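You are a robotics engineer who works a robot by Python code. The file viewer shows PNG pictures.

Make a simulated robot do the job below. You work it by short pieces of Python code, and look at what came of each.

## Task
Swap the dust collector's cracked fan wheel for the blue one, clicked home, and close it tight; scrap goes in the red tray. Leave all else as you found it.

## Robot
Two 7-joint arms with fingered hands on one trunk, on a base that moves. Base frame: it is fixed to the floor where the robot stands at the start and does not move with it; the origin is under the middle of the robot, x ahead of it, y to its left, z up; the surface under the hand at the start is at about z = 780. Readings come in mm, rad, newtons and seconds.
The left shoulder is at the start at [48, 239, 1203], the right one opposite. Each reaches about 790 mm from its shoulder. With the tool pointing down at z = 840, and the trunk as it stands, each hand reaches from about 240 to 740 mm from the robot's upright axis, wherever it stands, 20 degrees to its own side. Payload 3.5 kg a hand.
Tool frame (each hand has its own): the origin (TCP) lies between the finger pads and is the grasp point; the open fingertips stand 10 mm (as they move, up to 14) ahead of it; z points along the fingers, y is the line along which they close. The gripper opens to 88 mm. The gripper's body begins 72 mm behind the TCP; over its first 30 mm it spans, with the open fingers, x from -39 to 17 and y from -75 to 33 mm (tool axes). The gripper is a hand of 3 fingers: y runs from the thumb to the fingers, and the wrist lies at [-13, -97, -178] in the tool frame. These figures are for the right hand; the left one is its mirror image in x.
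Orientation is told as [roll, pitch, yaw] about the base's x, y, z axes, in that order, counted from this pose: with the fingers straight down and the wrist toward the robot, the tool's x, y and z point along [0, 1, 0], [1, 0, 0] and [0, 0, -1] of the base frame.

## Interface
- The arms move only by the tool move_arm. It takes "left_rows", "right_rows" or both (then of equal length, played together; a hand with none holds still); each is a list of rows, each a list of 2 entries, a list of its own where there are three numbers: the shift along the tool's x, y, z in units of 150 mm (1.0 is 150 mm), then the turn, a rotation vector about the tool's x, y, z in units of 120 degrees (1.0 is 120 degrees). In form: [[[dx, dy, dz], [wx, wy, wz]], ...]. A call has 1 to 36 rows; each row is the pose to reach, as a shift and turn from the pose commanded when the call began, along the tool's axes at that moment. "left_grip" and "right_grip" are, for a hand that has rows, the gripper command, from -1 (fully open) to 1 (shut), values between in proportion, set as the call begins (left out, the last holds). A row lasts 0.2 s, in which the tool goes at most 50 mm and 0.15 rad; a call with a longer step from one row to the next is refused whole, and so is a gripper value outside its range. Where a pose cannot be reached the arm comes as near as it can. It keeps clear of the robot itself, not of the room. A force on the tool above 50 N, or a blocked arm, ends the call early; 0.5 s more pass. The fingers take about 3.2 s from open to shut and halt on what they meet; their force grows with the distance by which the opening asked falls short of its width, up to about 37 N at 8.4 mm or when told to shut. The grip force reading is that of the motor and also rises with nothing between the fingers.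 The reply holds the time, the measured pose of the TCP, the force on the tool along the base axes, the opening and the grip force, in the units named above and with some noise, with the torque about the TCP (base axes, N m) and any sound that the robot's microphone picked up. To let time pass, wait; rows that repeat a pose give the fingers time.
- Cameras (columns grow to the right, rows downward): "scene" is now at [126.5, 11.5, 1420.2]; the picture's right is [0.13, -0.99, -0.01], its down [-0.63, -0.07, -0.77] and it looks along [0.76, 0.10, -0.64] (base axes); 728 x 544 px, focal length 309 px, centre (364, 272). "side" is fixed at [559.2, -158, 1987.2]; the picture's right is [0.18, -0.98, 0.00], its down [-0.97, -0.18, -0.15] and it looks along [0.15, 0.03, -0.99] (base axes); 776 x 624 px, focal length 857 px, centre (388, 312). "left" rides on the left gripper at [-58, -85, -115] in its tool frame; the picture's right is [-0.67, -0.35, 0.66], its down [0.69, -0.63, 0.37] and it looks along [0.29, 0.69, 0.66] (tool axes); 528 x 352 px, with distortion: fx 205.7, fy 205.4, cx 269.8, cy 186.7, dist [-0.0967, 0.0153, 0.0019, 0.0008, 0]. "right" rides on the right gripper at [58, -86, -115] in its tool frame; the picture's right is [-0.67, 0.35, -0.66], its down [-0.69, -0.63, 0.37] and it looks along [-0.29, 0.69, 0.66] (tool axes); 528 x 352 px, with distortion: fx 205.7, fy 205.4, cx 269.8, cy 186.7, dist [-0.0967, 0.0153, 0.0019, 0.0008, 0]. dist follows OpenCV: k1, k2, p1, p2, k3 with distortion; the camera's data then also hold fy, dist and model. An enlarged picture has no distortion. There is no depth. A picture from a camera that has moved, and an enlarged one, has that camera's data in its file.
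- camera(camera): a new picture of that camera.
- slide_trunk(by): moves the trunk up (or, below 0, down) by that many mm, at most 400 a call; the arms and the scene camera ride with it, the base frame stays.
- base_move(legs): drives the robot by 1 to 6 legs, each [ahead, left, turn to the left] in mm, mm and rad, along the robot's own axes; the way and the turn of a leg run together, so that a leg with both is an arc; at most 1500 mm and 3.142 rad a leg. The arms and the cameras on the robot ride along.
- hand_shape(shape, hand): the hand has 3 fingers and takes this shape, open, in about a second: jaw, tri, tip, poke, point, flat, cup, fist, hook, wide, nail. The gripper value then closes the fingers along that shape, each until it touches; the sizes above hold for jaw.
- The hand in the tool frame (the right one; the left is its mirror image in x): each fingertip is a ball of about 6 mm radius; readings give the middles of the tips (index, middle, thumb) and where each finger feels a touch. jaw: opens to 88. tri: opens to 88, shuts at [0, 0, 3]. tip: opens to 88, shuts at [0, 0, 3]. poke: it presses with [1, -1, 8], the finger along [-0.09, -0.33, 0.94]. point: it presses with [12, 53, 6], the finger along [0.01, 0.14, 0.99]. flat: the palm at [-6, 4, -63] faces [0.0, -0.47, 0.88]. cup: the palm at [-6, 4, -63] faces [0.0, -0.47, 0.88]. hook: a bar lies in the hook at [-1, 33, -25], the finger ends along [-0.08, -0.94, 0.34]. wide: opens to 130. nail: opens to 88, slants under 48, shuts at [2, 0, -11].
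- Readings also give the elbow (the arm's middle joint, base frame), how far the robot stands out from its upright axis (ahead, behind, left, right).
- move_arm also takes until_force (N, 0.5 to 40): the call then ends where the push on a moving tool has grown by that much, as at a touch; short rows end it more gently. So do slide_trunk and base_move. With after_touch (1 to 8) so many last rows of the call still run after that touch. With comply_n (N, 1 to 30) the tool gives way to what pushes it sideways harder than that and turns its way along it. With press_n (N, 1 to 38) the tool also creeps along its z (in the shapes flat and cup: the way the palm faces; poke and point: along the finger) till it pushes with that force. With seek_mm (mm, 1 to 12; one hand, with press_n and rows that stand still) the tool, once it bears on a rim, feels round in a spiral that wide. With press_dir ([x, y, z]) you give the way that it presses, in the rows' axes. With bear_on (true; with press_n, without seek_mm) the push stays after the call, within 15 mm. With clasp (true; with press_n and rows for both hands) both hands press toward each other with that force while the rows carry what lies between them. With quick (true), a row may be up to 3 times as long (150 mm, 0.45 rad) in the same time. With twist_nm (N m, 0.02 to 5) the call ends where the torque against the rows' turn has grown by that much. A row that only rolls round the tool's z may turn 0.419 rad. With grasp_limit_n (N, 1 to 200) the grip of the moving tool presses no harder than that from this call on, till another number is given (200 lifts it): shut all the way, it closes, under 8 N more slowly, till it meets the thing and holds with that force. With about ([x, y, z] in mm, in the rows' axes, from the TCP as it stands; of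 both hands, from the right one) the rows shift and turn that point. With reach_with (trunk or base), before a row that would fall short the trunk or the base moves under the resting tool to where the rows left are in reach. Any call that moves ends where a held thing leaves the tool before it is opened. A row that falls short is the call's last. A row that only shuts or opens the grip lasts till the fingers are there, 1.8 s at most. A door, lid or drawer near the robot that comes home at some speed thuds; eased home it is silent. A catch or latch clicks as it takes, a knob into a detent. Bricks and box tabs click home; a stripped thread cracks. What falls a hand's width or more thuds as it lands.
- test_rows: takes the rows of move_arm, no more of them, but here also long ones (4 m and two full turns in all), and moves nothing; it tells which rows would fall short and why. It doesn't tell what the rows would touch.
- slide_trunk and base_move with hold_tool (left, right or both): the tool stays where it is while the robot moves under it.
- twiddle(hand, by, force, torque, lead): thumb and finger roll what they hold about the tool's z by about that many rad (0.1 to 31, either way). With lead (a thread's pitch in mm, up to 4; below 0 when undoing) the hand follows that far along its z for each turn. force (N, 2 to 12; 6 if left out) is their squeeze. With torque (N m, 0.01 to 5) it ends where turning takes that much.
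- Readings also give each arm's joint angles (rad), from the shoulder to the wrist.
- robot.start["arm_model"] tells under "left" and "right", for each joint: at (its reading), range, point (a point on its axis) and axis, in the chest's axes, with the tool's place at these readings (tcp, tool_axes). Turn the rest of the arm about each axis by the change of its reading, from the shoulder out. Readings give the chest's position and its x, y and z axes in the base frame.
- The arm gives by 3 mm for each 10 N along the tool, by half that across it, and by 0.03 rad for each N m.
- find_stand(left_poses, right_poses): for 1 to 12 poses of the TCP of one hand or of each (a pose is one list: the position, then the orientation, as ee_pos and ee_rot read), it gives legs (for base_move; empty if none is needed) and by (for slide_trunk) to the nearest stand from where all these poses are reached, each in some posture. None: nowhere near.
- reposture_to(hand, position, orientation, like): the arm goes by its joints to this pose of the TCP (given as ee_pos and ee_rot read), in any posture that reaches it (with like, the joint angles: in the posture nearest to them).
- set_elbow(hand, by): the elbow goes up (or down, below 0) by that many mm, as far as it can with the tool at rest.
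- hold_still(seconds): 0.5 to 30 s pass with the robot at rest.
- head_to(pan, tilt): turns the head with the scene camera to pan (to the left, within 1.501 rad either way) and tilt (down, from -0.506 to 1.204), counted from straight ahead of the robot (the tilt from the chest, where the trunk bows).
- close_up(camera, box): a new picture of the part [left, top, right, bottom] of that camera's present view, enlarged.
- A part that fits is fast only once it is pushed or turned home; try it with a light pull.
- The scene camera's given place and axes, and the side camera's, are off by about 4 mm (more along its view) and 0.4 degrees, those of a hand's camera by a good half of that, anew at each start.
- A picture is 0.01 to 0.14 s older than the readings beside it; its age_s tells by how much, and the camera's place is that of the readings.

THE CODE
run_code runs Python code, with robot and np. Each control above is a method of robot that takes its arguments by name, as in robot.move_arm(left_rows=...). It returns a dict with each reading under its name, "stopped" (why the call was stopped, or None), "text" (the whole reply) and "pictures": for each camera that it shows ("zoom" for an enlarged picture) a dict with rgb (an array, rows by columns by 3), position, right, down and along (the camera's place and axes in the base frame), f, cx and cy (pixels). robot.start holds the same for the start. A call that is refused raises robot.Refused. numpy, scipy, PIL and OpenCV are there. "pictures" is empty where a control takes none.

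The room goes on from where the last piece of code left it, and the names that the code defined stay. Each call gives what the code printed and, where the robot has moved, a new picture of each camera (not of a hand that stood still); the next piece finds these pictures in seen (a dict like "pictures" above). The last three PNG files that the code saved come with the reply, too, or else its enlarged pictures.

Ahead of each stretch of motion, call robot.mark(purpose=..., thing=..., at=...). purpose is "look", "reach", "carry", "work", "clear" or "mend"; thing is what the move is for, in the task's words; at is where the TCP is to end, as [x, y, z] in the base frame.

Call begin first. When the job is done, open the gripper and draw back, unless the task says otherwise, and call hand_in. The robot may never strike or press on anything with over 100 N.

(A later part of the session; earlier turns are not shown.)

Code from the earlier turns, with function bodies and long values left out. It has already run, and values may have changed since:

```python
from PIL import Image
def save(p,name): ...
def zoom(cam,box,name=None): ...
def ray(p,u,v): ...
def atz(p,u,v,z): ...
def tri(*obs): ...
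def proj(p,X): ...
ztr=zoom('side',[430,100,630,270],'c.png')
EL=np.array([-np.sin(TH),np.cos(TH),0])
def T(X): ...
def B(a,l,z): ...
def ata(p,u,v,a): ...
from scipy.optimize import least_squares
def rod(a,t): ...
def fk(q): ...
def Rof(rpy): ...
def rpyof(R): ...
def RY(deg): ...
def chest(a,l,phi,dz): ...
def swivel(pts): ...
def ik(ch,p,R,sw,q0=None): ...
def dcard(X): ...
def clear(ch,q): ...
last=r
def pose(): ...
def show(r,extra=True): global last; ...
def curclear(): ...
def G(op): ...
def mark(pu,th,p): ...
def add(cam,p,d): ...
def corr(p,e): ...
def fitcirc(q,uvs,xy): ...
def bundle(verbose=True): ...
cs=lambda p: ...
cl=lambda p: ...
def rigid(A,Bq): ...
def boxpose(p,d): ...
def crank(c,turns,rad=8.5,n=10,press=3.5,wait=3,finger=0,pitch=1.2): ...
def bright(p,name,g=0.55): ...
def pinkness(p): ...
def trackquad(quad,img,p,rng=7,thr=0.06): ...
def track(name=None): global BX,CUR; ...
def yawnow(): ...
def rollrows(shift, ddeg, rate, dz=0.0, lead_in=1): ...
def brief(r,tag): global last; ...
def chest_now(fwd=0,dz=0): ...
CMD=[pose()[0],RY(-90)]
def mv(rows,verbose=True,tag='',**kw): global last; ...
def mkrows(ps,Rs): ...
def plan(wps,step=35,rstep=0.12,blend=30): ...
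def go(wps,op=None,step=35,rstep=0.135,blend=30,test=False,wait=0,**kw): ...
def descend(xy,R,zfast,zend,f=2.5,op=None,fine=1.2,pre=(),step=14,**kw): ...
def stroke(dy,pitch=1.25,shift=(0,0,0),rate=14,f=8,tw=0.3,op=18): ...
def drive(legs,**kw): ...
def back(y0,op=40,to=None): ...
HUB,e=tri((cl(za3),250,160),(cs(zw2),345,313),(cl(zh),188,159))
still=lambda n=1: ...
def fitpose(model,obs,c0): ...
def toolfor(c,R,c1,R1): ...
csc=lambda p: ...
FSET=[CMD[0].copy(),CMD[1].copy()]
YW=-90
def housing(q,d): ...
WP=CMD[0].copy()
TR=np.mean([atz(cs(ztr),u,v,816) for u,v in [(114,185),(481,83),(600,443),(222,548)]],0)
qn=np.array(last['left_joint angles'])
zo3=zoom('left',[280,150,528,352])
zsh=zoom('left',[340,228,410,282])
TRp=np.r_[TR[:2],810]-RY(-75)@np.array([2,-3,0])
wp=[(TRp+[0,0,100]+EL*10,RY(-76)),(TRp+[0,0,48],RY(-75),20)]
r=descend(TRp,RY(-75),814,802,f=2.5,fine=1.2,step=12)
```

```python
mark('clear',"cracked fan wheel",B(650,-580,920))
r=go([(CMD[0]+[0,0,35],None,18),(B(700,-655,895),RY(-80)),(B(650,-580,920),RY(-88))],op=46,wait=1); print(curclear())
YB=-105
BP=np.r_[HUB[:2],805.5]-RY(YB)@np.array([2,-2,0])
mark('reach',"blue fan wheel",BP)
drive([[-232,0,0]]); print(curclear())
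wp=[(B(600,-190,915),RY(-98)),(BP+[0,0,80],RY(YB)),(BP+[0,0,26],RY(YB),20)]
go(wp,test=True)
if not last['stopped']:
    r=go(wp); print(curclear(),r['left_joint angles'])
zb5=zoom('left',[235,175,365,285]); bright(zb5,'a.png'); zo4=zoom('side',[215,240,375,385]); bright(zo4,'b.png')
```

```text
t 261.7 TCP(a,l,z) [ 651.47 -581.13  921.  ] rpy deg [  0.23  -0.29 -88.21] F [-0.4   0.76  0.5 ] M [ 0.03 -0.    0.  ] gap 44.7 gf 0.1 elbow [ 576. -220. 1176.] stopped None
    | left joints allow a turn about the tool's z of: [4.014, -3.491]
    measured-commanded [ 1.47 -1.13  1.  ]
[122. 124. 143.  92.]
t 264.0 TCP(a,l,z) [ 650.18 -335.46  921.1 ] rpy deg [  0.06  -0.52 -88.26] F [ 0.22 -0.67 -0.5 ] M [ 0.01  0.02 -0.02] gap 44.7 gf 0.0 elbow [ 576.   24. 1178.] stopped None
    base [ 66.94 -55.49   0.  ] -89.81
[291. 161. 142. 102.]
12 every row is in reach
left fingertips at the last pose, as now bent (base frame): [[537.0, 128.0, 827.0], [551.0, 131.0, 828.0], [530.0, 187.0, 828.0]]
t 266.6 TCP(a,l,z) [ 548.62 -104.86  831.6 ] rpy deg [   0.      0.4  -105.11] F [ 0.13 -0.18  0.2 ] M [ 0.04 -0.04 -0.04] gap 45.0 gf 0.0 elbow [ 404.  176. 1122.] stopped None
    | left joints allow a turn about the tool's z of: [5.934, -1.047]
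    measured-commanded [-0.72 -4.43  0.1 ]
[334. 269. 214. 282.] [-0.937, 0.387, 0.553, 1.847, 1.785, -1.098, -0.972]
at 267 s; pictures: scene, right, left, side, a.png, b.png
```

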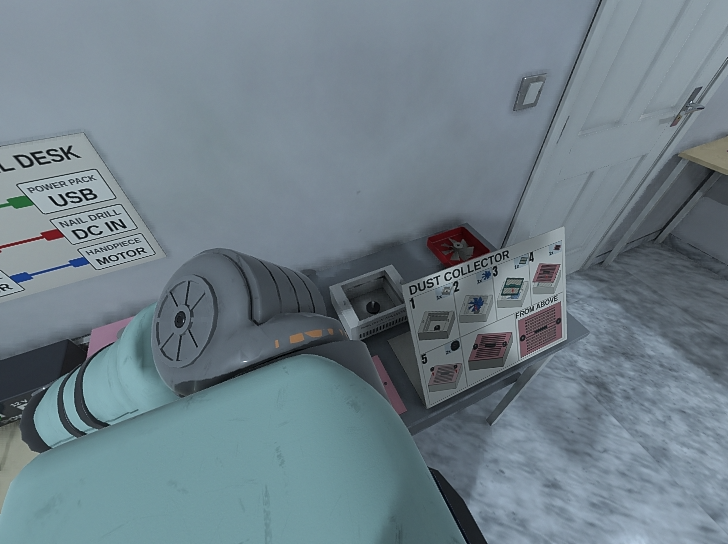

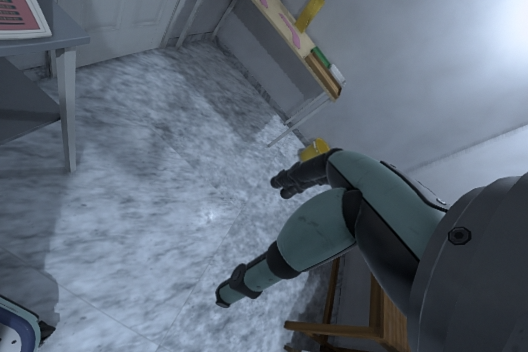

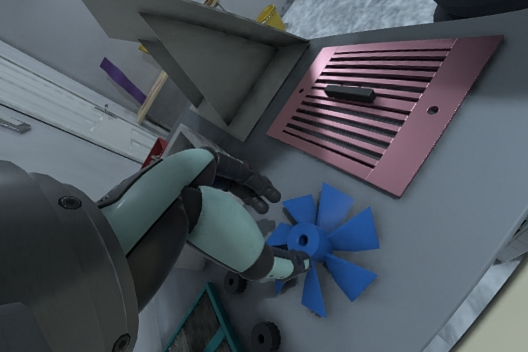

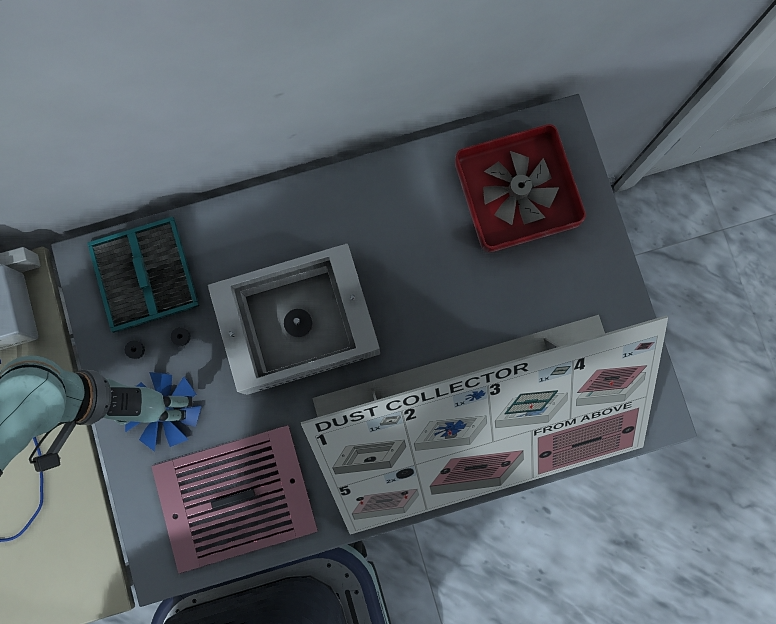

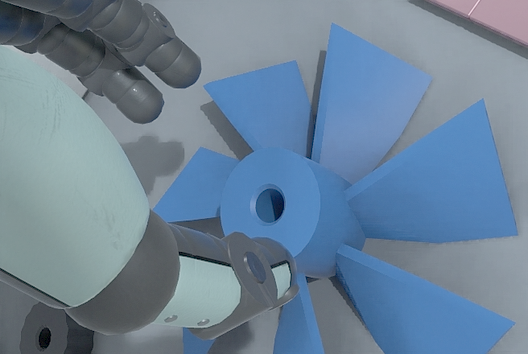

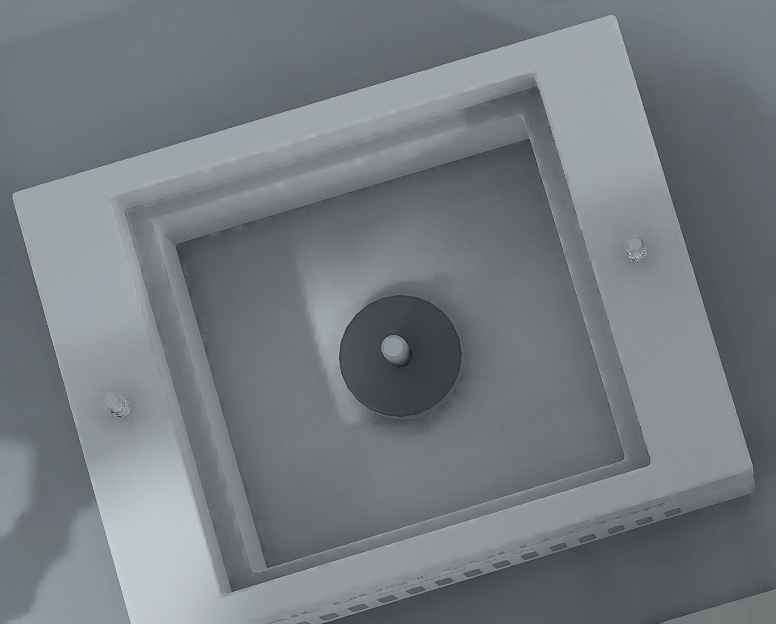

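```python
p,R=pose(); X=atz(cl(zb5),269,204.5,806.5); print('hub by hand cam',T(X),'cam in tool',R.T@(zb5['position']-p))
SH,e=tri((cs(zo4),393.5,346.5),(cl(zsh),210,149)); print('shaft top',T(SH),e)
print('motor top',T(tri((cs(zo4),400,355.5),(cl(zsh),256,174))[0]))
HC,HY=housing(cs(zo4),{'farL':(13,195),'farR':(614,15),'studR':(635,243),'studL':(113.5,400.5),'oFR':(535,71),'oFL':(112,197),'oNR':(651,464),'oNL':(227,594)})
CMD[0]=CMD[0]+B(-0.5,-3.8,0)
BP=np.r_[((X+HUB)/2)[:2],805.6]-RY(YB)@np.array([2,-2,0])
r=descend(BP,RY(YB),808,805.6,f=3,step=10); print(r['left_fingertips'])
zb6=zoom('left',[235,175,365,285]); bright(zb6,'a.png')
```

```text
hub by hand cam [552.17 -97.41 806.5 ] cam in tool [ -57.88  -86.12 -113.2 ]
shaft top [ 618.58 -313.37  811.2 ] [0.1, 0.1]
motor top [ 619.21 -312.91  785.22]
housing centre [ 617.39 -313.96] yaw 0.88 err 0.65
t 268.4 TCP(a,l,z) [549.61 -96.28 805.5 ] rpy deg [   0.17    0.46 -105.17] F [-0.   -0.67  0.3 ] M [ 0.    0.01 -0.01] gap 45.0 gf 0.0 elbow [ 400.  166. 1111.] stopped None
    | left joints allow a turn about the tool's z of: [6.109, -0.873]
    measured-commanded [ 0.08  3.35 -0.1 ]
[[-5.1, 28.9, 3.9], [10.0, 29.0, 2.1], [-0.9, -29.0, 3.3]]
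at 268 s; pictures: scene, left, side, a.png
```

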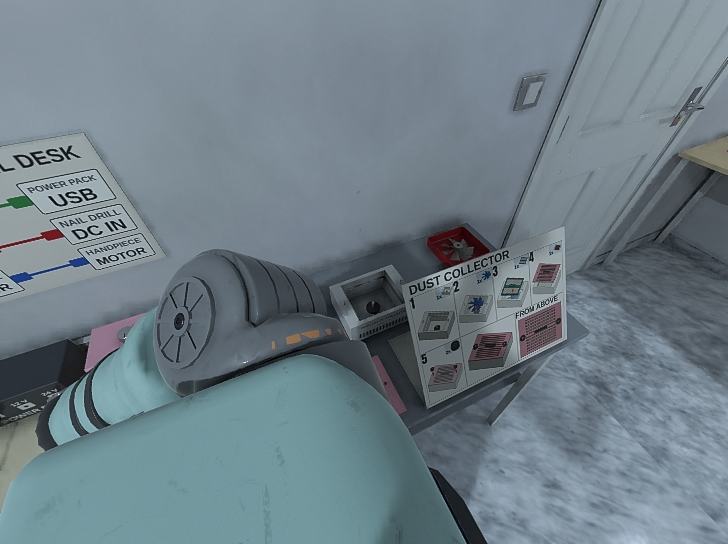

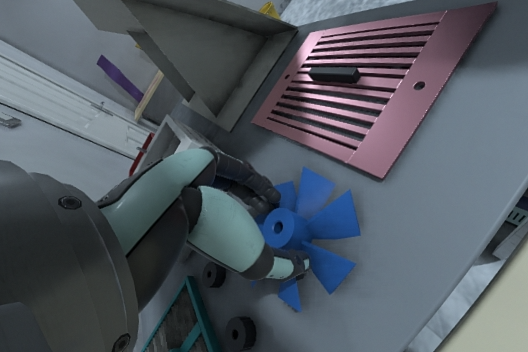

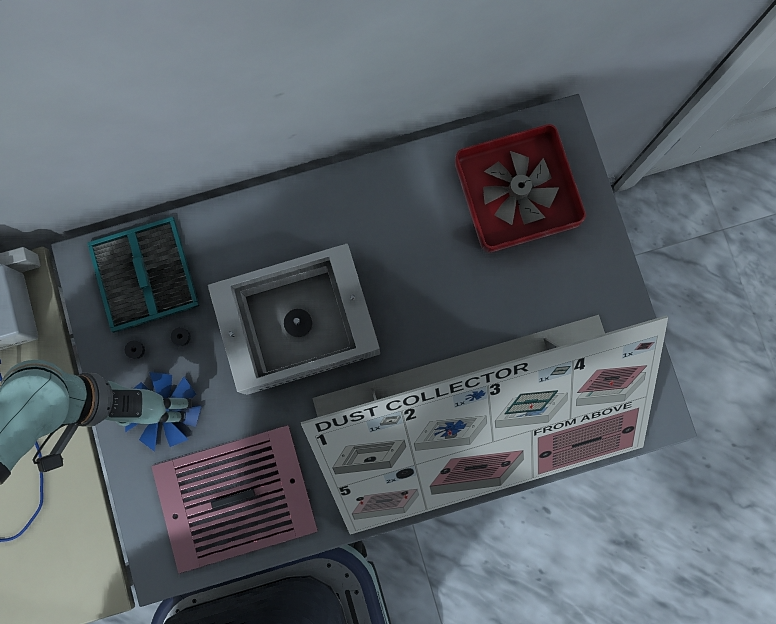

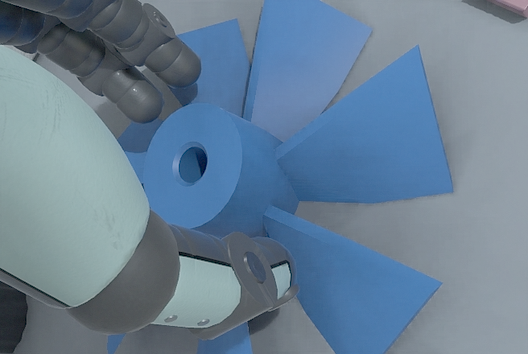

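```python
CMD[0]=CMD[0]+B(0.3,3.5,0)
r=mv(mkrows([BP]*8,[RY(YB)]*8),left_grip=1.0,grasp_limit_n=14); print(r['left_fingertips'])
zb7=zoom('left',[235,175,365,285]); bright(zb7,'a.png')
SH=B(617.7,-313.6,815)
tg=np.r_[SH[:2],820]-RY(-90)@np.array([2.3,-2.2,0])
mark('carry',"blue fan wheel",tg)
if r.get('left_touch') and all(t is not None for t in r['left_touch']):
    r=go([(BP+[0,0,25],None,14),(B(570,-130,915),RY(-100)),(B(605,-260,922),RY(-92)),(np.r_[tg[:2],918],RY(-90)),(np.r_[tg[:2],888],RY(-90),15)],step=30,blend=22); print(r['left_fingertips'],r['left_joint angles'])
    zb8=zoom('left',[235,175,365,285]); bright(zb8,'b.png'); zo5=zoom('side',[215,240,375,385]); bright(zo5,'c.png')
```

```text
t 270.8 TCP(a,l,z) [ 549.49 -100.71  803.9 ] rpy deg [   0.17    0.46 -105.17] F [0.09 0.63 0.4 ] M [ 0.    0.02 -0.01] gap 20.1 gf 9.6 elbow [ 400.  165. 1112.] stopped None
    | left_touch: [[-4.2, 11.9, 3.6], [7.8, 12.6, 3.6], [2.0, -14.4, 2.3]]
    | left joints allow a turn about the tool's z of: [6.109, -0.873]
    measured-commanded [-0.04 -1.08 -1.7 ]
[[-5.0, 14.9, 4.2], [9.1, 16.6, 2.9], [-0.4, -19.0, 3.2]]
t 275.0 TCP(a,l,z) [ 615.84 -317.82  886.4 ] rpy deg [ -0.29   0.06 -90.27] F [-0.31  0.27  0.  ] M [-0.    0.01  0.02] gap 20.7 gf 9.4 elbow [ 517.   44. 1098.] stopped None
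    | left_touch: [[-5.0, 11.1, 2.6], [7.7, 11.4, 2.5], [1.5, -15.0, 1.6]]
    | left joints allow a turn about the tool's z of: [4.014, -3.665]
    measured-commanded [ 0.44 -2.02 -1.6 ]
[[-6.1, 15.2, 3.5], [9.1, 16.6, 2.9], [-0.4, -19.0, 3.2]] [-0.483, 0.757, 0.44, 1.752, 1.422, -1.087, -0.12]
at 275 s; pictures: scene, left, side, a.png, b.png, c.png
```

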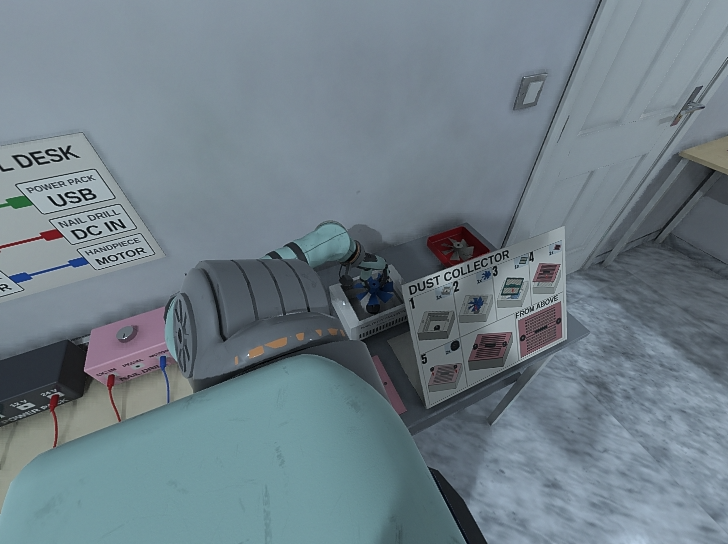

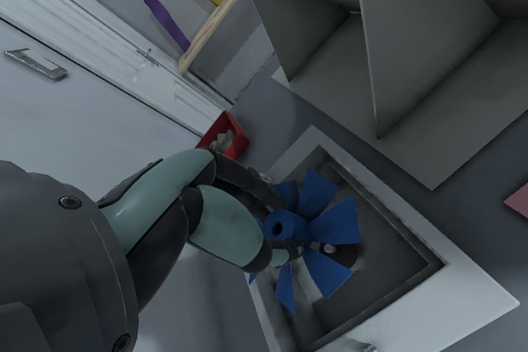

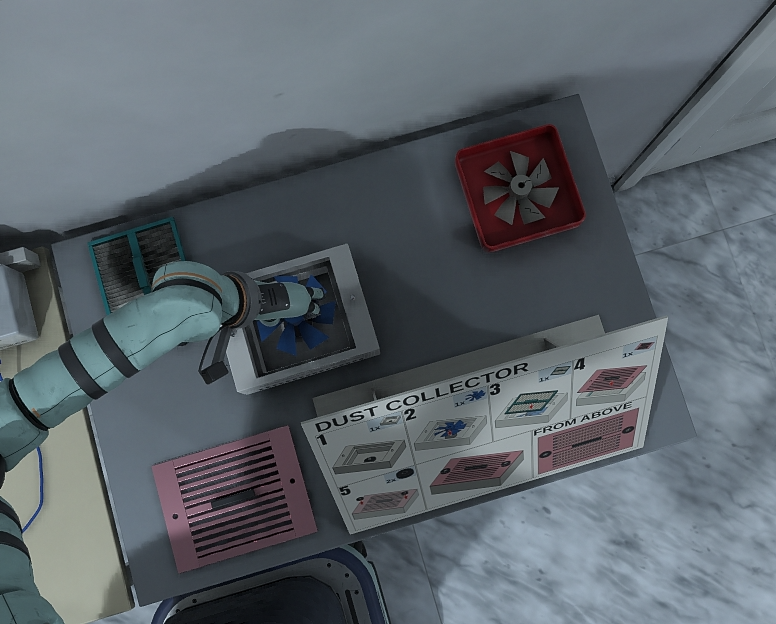

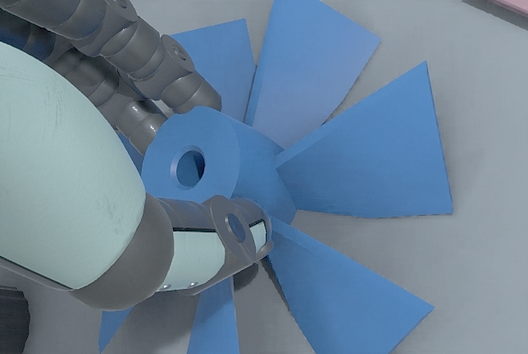

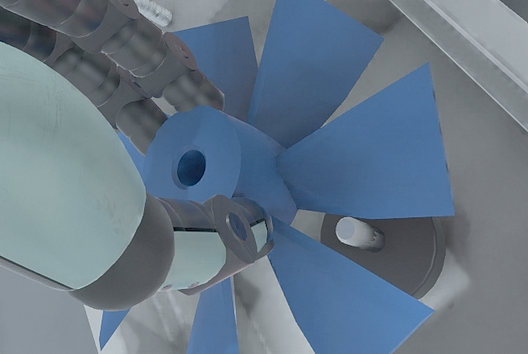

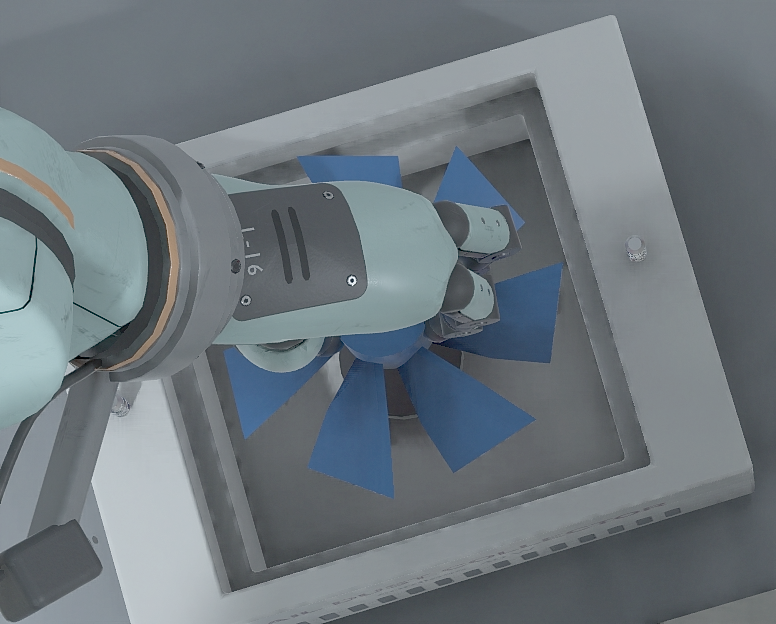

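```python
p,R=pose(); ztop=p[2]+2.3
def circ(P):
    P=np.array(P); s=least_squares(lambda x:np.hypot(P[:,0]-x[0],P[:,1]-x[1])-x[2],[*P.mean(0)[:2],50]); return np.r_[s.x[:2],P[0,2]],s.x[2],np.abs(s.fun).max()
c1=circ([atz(cs(zo5),u,v,ztop-14.6) for u,v in [(562,264),(456,146),(298,156),(245,439),(395,498),(536,420)]])
c2=circ([atz(cs(zo5),u,v,ztop-25) for u,v in [(551,362),(526,226),(399,156),(309,467),(456,473),(224,350)]])
print('wheel by side',T(c1[0]),c1[1:],T(c2[0]),c2[1:])
Xh=atz(cl(zb8),189,168,ztop); print('hub by hand',T(Xh),R.T@(Xh-p))
S2,e=tri((cs(zo4),393.5,346.5),(cl(zb8),346,229)); print('shaft',T(S2),e, 'cam in tool',R.T@(zb8['position']-p))
print('tip',[T(tri((cs(zo5),*a),(cl(zb8),*b))[0]) for a,b in [((395,498),(429,63)),((309,467),(454,215)),((245,439),(434,310)),((456,473),(383,38))]])
```

```text
wheel by side [ 618.35 -317.5   874.1 ] (np.float64(56.34344372583173), np.float64(0.24089282552026248)) [ 618.   -317.76  863.7 ] (np.float64(51.36835509641588), np.float64(0.2807567017405077))
hub by hand [ 619.92 -315.84  888.7 ] [ 4.06 -1.99 -2.32]
shaft [ 618.69 -313.35  813.01] [0.5, 0.5] cam in tool [ -57.72  -86.27 -115.63]
tip [array([ 564.14, -305.65,  871.28]), array([ 582.5 , -281.76,  858.79]), array([ 594.57, -266.32,  871.42]), array([ 567.95, -324.83,  860.92])]
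at 275 s; pictures: none, as the robot has not moved
```

```python
tg=CMD[0]+B(-0.3,3.9,0)
r=descend(tg,RY(-90),848,847,f=3,pre=[(np.r_[tg[:2],876],RY(-90))],step=9)
zb8=zoom('left',[235,175,365,285]); bright(zb8,'b.png'); zo5=zoom('side',[215,240,375,385]); bright(zo5,'c.png')
```

```text
t 277.4 TCP(a,l,z) [ 613.99 -313.07  844.3 ] rpy deg [ -0.29   0.06 -90.27] F [ 0.05  0.09 -0.3 ] M [ 0.03 -0.01  0.01] gap 20.7 gf 10.0 elbow [ 499.   38. 1078.] stopped None
    | left_touch: [[-4.2, 10.7, 3.3], [8.0, 11.5, 3.0], [2.3, -14.6, 2.3]]
    | left joints allow a turn about the tool's z of: [4.014, -3.491]
    measured-commanded [-1.11 -1.17 -2.7 ]
at 277 s; pictures: scene, left, side, b.png, c.png
```

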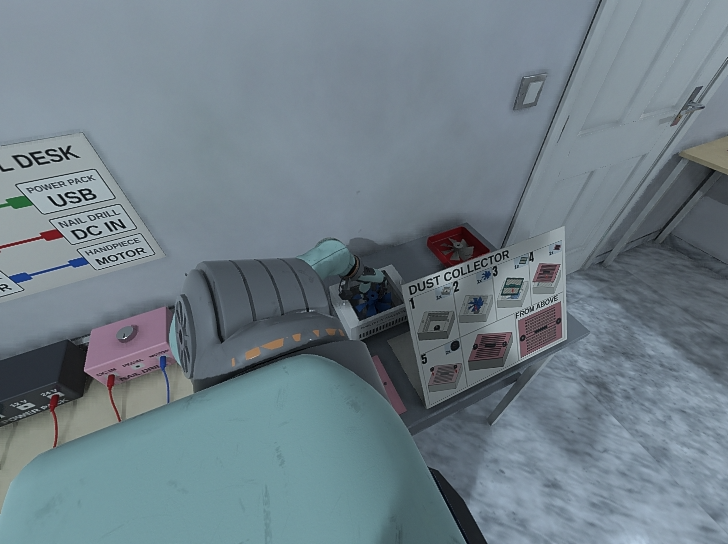

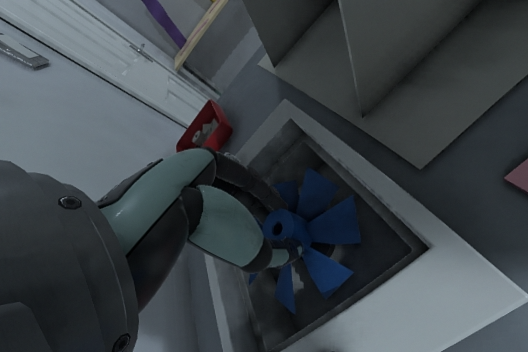

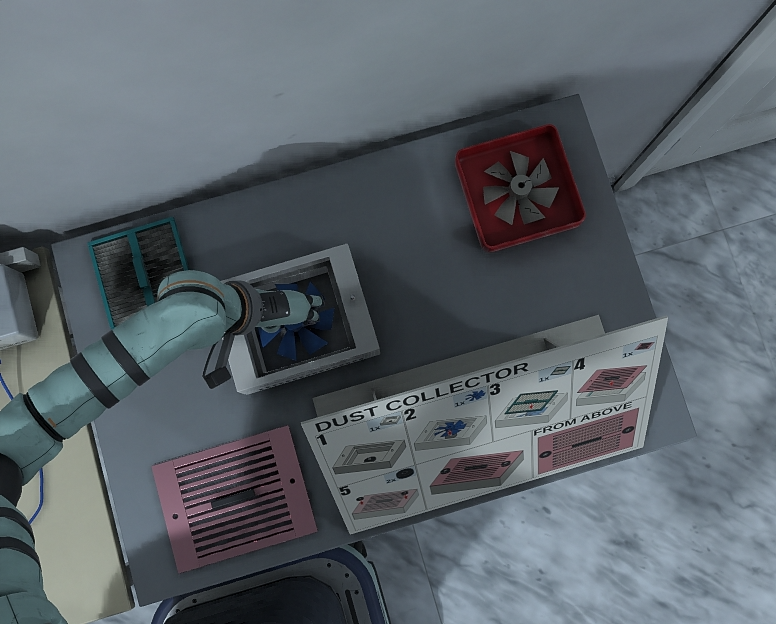

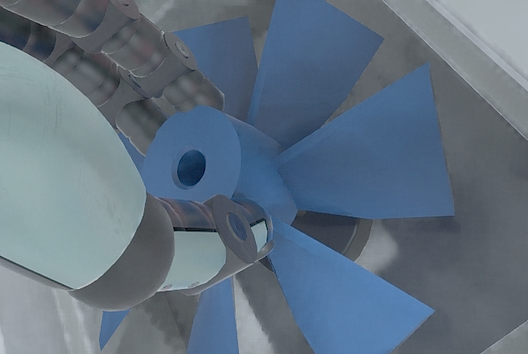

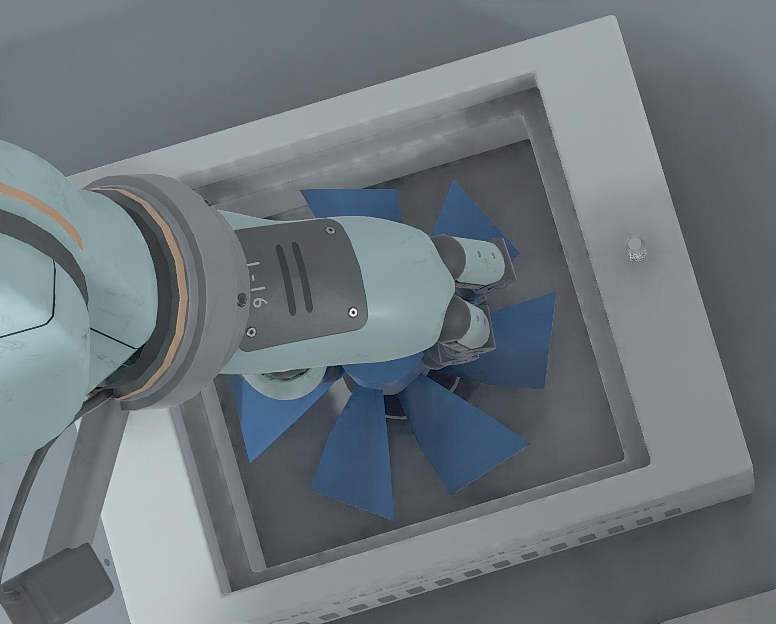

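```python
p,R=pose(); ztop=p[2]+1.5
c1=circ([atz(cs(zo5),u,v,ztop-14.6) for u,v in [(556,293),(454,179),(301,189),(250,463),(394,520),(531,444)]])
c2=circ([atz(cs(zo5),u,v,ztop-26) for u,v in [(545,388),(520,256),(398,189),(311,489),(453,495),(229,376)]])
print('wheel by side',T(c1[0]),c1[1:],T(c2[0]),c2[1:])
S2=atz(cs(zo4),393.5,346.5,815); d=S2-(c1[0]+c2[0])/2; d[2]=0; print('shift',T(d))
CMD[0][2]=p[2]
tg=CMD[0]+d
mark('work',"blue fan wheel",np.r_[tg[:2],819])
r=descend(tg,RY(-90),842.5,818,f=4,fine=1.2,pre=[(tg,RY(-90))],step=9); print(r['left_fingertips'])
zb8=zoom('left',[235,175,365,285]); bright(zb8,'b.png'); zo5=zoom('side',[215,240,375,385]); bright(zo5,'c.png')
```

```text
wheel by side [ 617.21 -312.33  831.2 ] (np.float64(56.50292909555977), np.float64(0.18963956282312466)) [ 617.04 -312.37  819.8 ] (np.float64(51.43857016650157), np.float64(0.33243771857828364))
shift [ 0.74 -1.28  0.  ]
t 282.7 TCP(a,l,z) [ 614.79 -313.7   820.2 ] rpy deg [ -0.29   0.06 -90.27] F [0.68 1.11 2.4 ] M [-0.   -0.02  0.04] gap 21.1 gf 12.9 elbow [ 495.   29. 1067.] stopped stopped in row 22 (left hand): the force on the tool changed by as much as was asked; the commanded pose now lies on the row's line, as far along as the tool got
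    | left_touch: [[-4.5, 10.8, 3.3], [6.7, 11.9, 3.4], [1.1, -14.7, 2.3]]
    | left joints allow a turn about the tool's z of: [4.014, -3.491]
    | stopped in row 22 (left hand): the force on the tool changed by as much as was asked; the commanded pose now lies on the row's line, as far along as the tool got
    measured-commanded [-1.04 -0.51  0.  ]
[[-5.2, 13.4, 3.4], [9.1, 15.9, 2.6], [-0.6, -19.0, 1.5]]
at 283 s; pictures: scene, left, side, b.png, c.png
```

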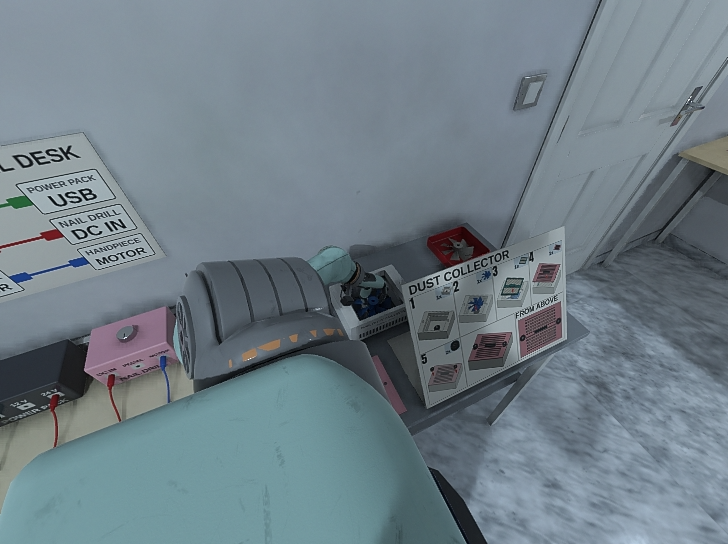

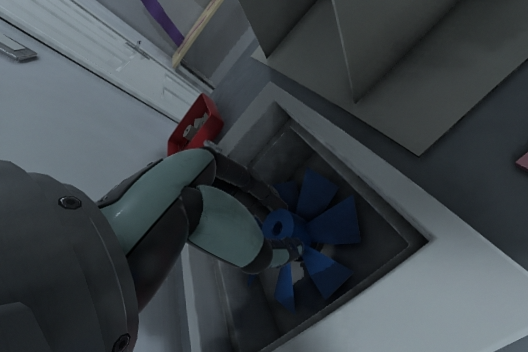

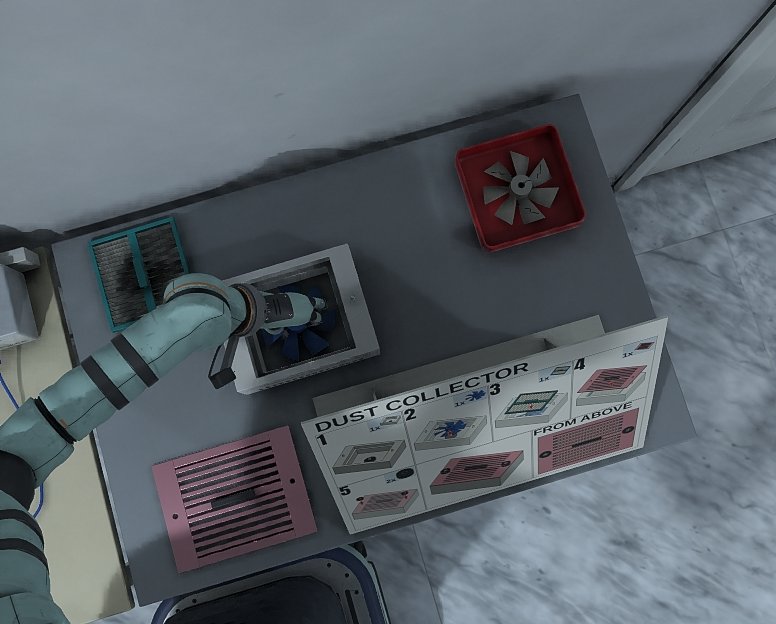

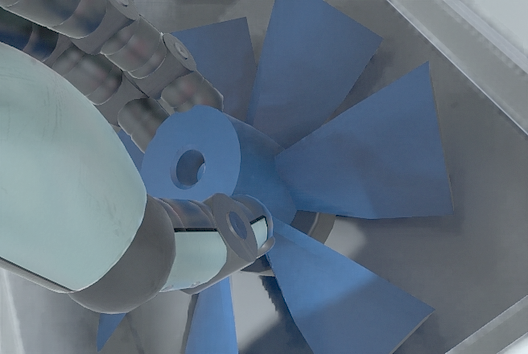

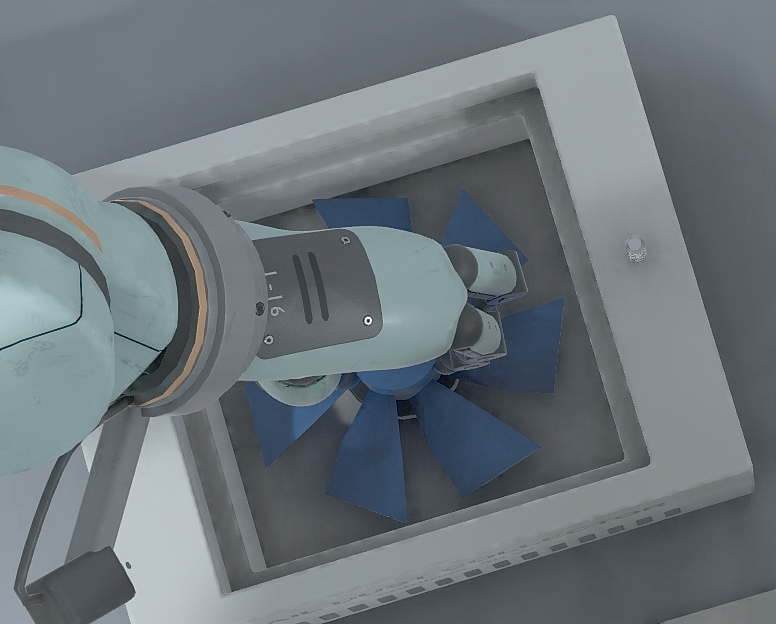

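```python
p0=CMD[0].copy()
r=mv(mkrows([p0-[0,0,0.8*k] for k in range(1,11)],[RY(-90)]*10),until_force=15,left_grip=1.0,grasp_limit_n=20); print(r['left_fingertips'])
zb9=zoom('left',[235,175,365,285]); bright(zb9,'b.png')
```

```text
t 284.9 TCP(a,l,z) [ 613.68 -313.91  818.9 ] rpy deg [  0.23   0.06 -90.04] F [-1.69  1.98 14.9 ] M [ 0.02 -0.    0.02] gap 19.0 gf 20.0 elbow [ 496.   27. 1065.] stopped None
    | left_touch: [[-3.7, 10.9, 2.9], [8.0, 12.1, 3.1], [0.6, -15.8, 2.2]]
    | left joints allow a turn about the tool's z of: [3.84, -3.491]
    | heard: snap
    measured-commanded [-2.16 -0.73  6.7 ]
[[-5.2, 13.4, 3.4], [8.5, 14.9, 2.7], [-0.2, -18.8, 1.5]]
at 285 s; pictures: scene, side, b.png
```

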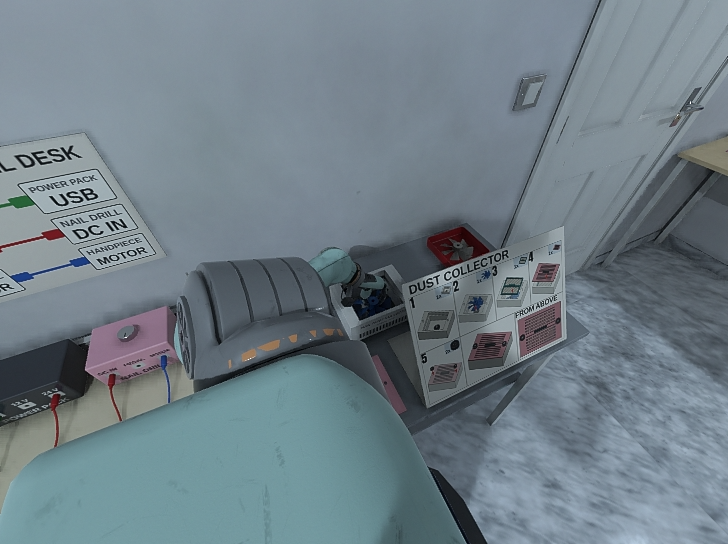

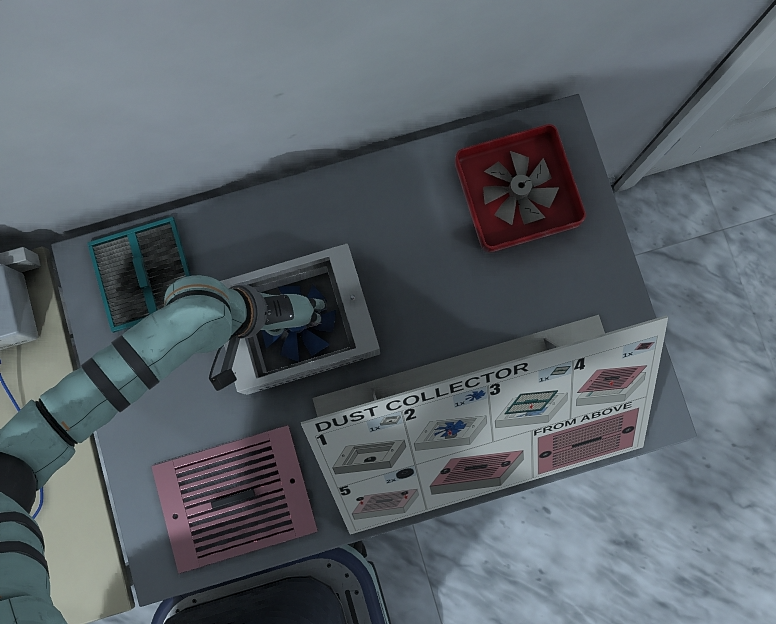

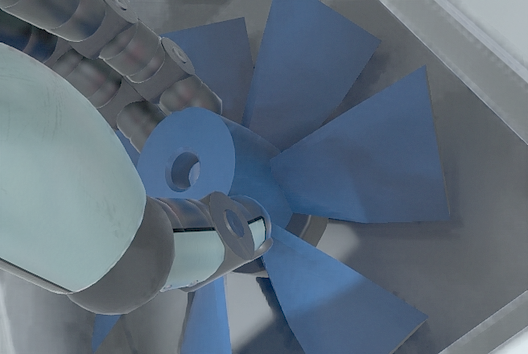

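```python
p0=CMD[0].copy()
r=mv(mkrows([np.r_[p0[:2],z] for z in (815,817.5,818.7,819.3,819.3,819.3)],[RY(-90)]*6)); fz=r['left_mean force'][2]; print(r['left_mean force'])
if fz>-1.5:
    dz=min(1.5,(fz+2.0)/2.2); r=mv(mkrows([CMD[0]+[0,0,dz]]*4,[RY(-90)]*4)); print(r['left_mean force'])
zb9=zoom('left',[235,175,365,285]); bright(zb9,'b.png')
```

```text
t 286.2 TCP(a,l,z) [ 614.56 -314.81  820.9 ] rpy deg [  0.06   0.4  -90.21] F [-1.55  2.92  2.8 ] M [-0.03  0.04 -0.04] gap 18.8 gf 19.6 elbow [ 494.   24. 1070.] stopped None
    | left_touch: [[-3.7, 10.7, 2.4], [8.9, 12.0, 3.2], [1.5, -15.4, 1.4]]
    | left joints allow a turn about the tool's z of: [4.014, -3.491]
    measured-commanded [-1.27 -1.63  1.6 ]
[-2.66, 0.96, 2.97]
t 287.1 TCP(a,l,z) [ 614.56 -314.81  821.1 ] rpy deg [  0.06   0.4  -90.21] F [-2.81  1.54 -0.4 ] M [-0.   -0.01 -0.02] gap 18.8 gf 20.2 elbow [ 494.   29. 1067.] stopped None
    | left_touch: [[-4.1, 11.4, 3.1], [8.3, 12.2, 2.4], [0.9, -14.6, 3.0]]
    | left joints allow a turn about the tool's z of: [4.014, -3.491]
    measured-commanded [-1.27 -1.63  0.3 ]
[-2.56, 0.47, 0.06]
at 287 s; pictures: scene, side, b.png
```

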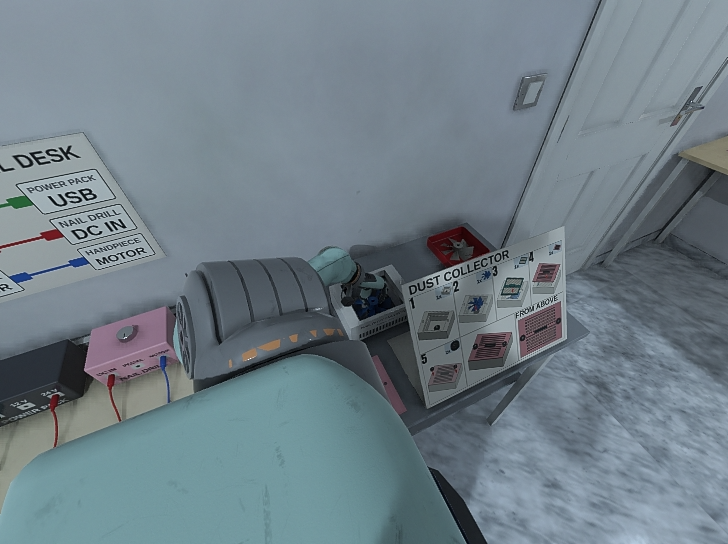

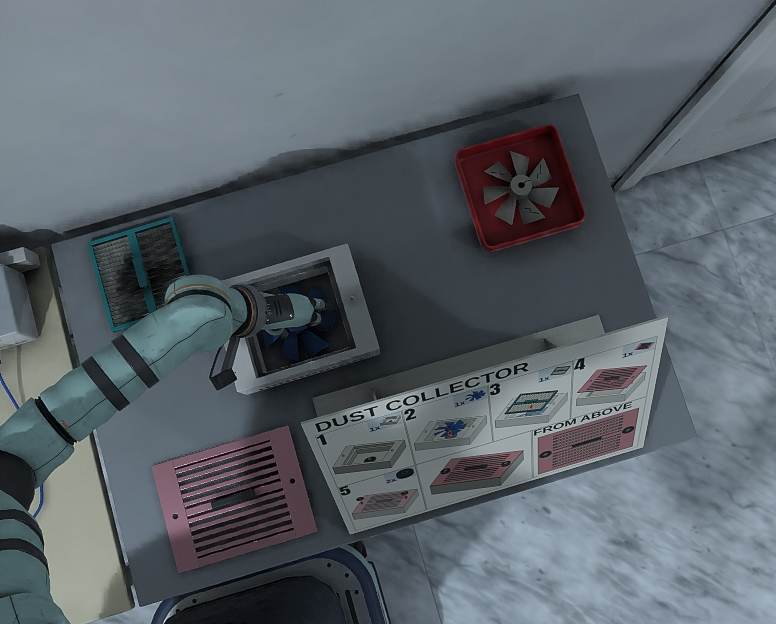

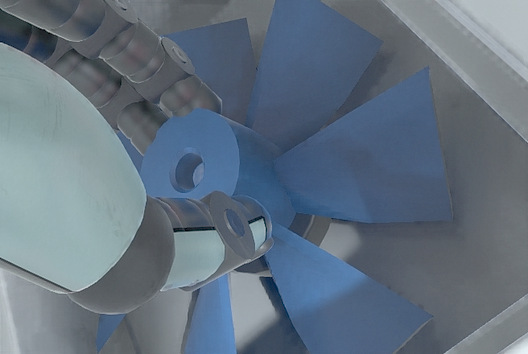

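```python
r=mv(mkrows([CMD[0]+[0,0,1.2]]*4,[RY(-90)]*4)); print(r['left_mean force'])
zb9=zoom('left',[250,200,320,250]); bright(zb9,'b.png')
```

```text
t 288.0 TCP(a,l,z) [ 614.7  -314.77  821.4 ] rpy deg [ -0.06   0.4  -90.21] F [-3.08  1.45 -2.1 ] M [-0.05  0.04  0.02] gap 18.7 gf 19.7 elbow [ 494.   29. 1067.] stopped None
    | left_touch: [[-4.6, 11.1, 2.8], [8.6, 11.8, 2.8], [0.9, -15.3, 2.6]]
    | left joints allow a turn about the tool's z of: [4.014, -3.491]
    measured-commanded [-1.14 -1.59 -0.6 ]
[-2.89, -0.01, -2.79]
at 288 s; pictures: scene, side, b.png
```

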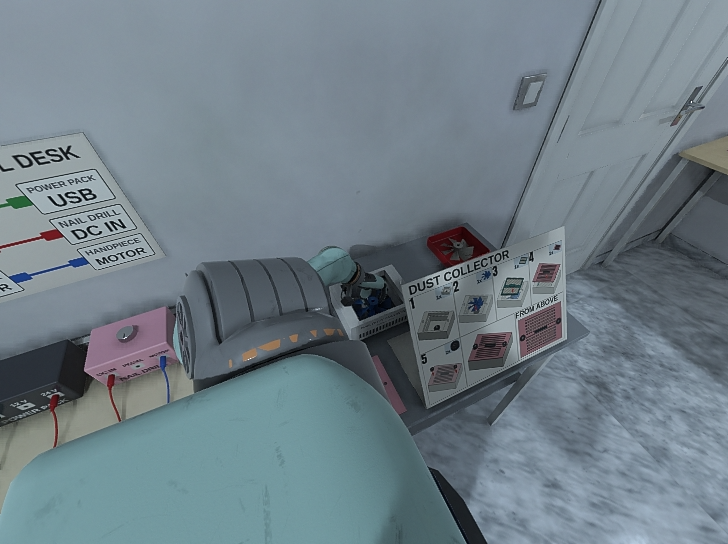

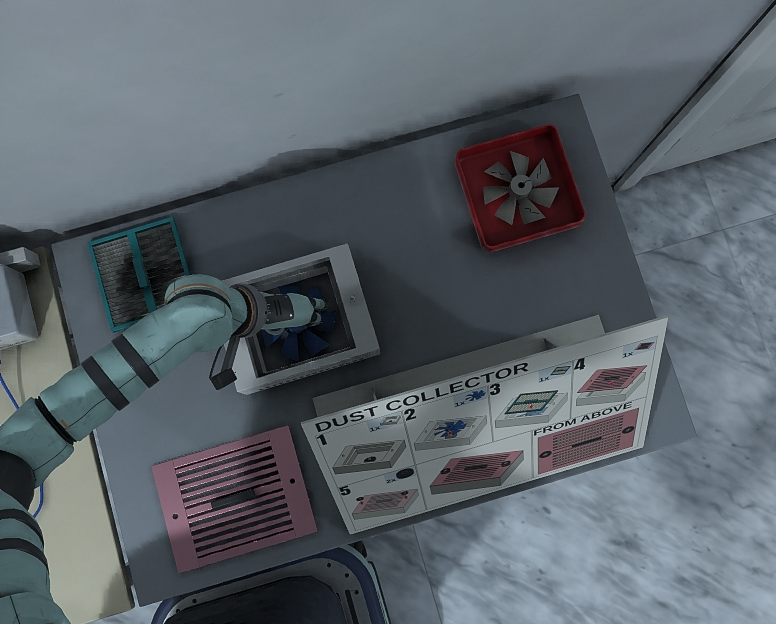

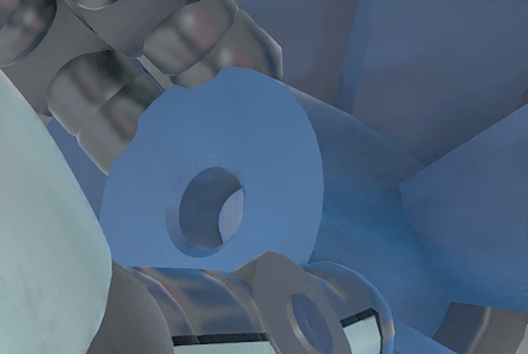

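```python
zfl=zoom('side',[75,205,215,345]); bright(zfl,'c.png')
mark('clear',"blue fan wheel",CMD[0]+[0,0,75])
p0=CMD[0].copy()
r=mv(mkrows([p0-[0,0,0.8]]*4,[RY(-90)]*4),left_grip=G(42))
mark('reach',"dust collector's filter",FSET[0])
r=go([(p0+[0,0,25],None,18),(p0+[0,0,78],None),(B(725,-150,895),FSET[1]),(FSET[0]+[0,0,60],FSET[1]),(FSET[0]+[0,0,22],FSET[1],18)],blend=26)
zo6=zoom('side',[215,240,375,385]); zo7=zoom('scene',[325,250,410,335])
Image.fromarray(np.hstack([(255*(zo6['rgb'][40:584,100:700]/255.)**.55),(255*(zo7['rgb'][:,100:700]/255.)**.55)]).astype(np.uint8)).save('a.png')
zf3=zoom('left',[215,160,365,280]); bright(zf3,'b.png')
```

```text
t 290.0 TCP(a,l,z) [ 614.03 -315.21  820.6 ] rpy deg [  0.06   0.4  -90.21] F [-0.46 -1.34  0.6 ] M [-0.03  0.01 -0.01] gap 41.3 gf 0.1 elbow [ 494.   29. 1067.] stopped None
    | left joints allow a turn about the tool's z of: [4.014, -3.491]
    measured-commanded [-1.81 -2.03 -0.6 ]
t 293.8 TCP(a,l,z) [ 746.37 -122.65  824.1 ] rpy deg [ -0.11   0.29 -87.92] F [-0.08  0.94  1.2 ] M [ 0.01 -0.03 -0.01] gap 41.3 gf 0.0 elbow [ 502.   74. 1104.] stopped None
    | left joints allow a turn about the tool's z of: [0.873, -3.665]
    measured-commanded [-1.63 -2.65  0.31]
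at 294 s; pictures: scene, left, side, c.png, a.png, b.png
```

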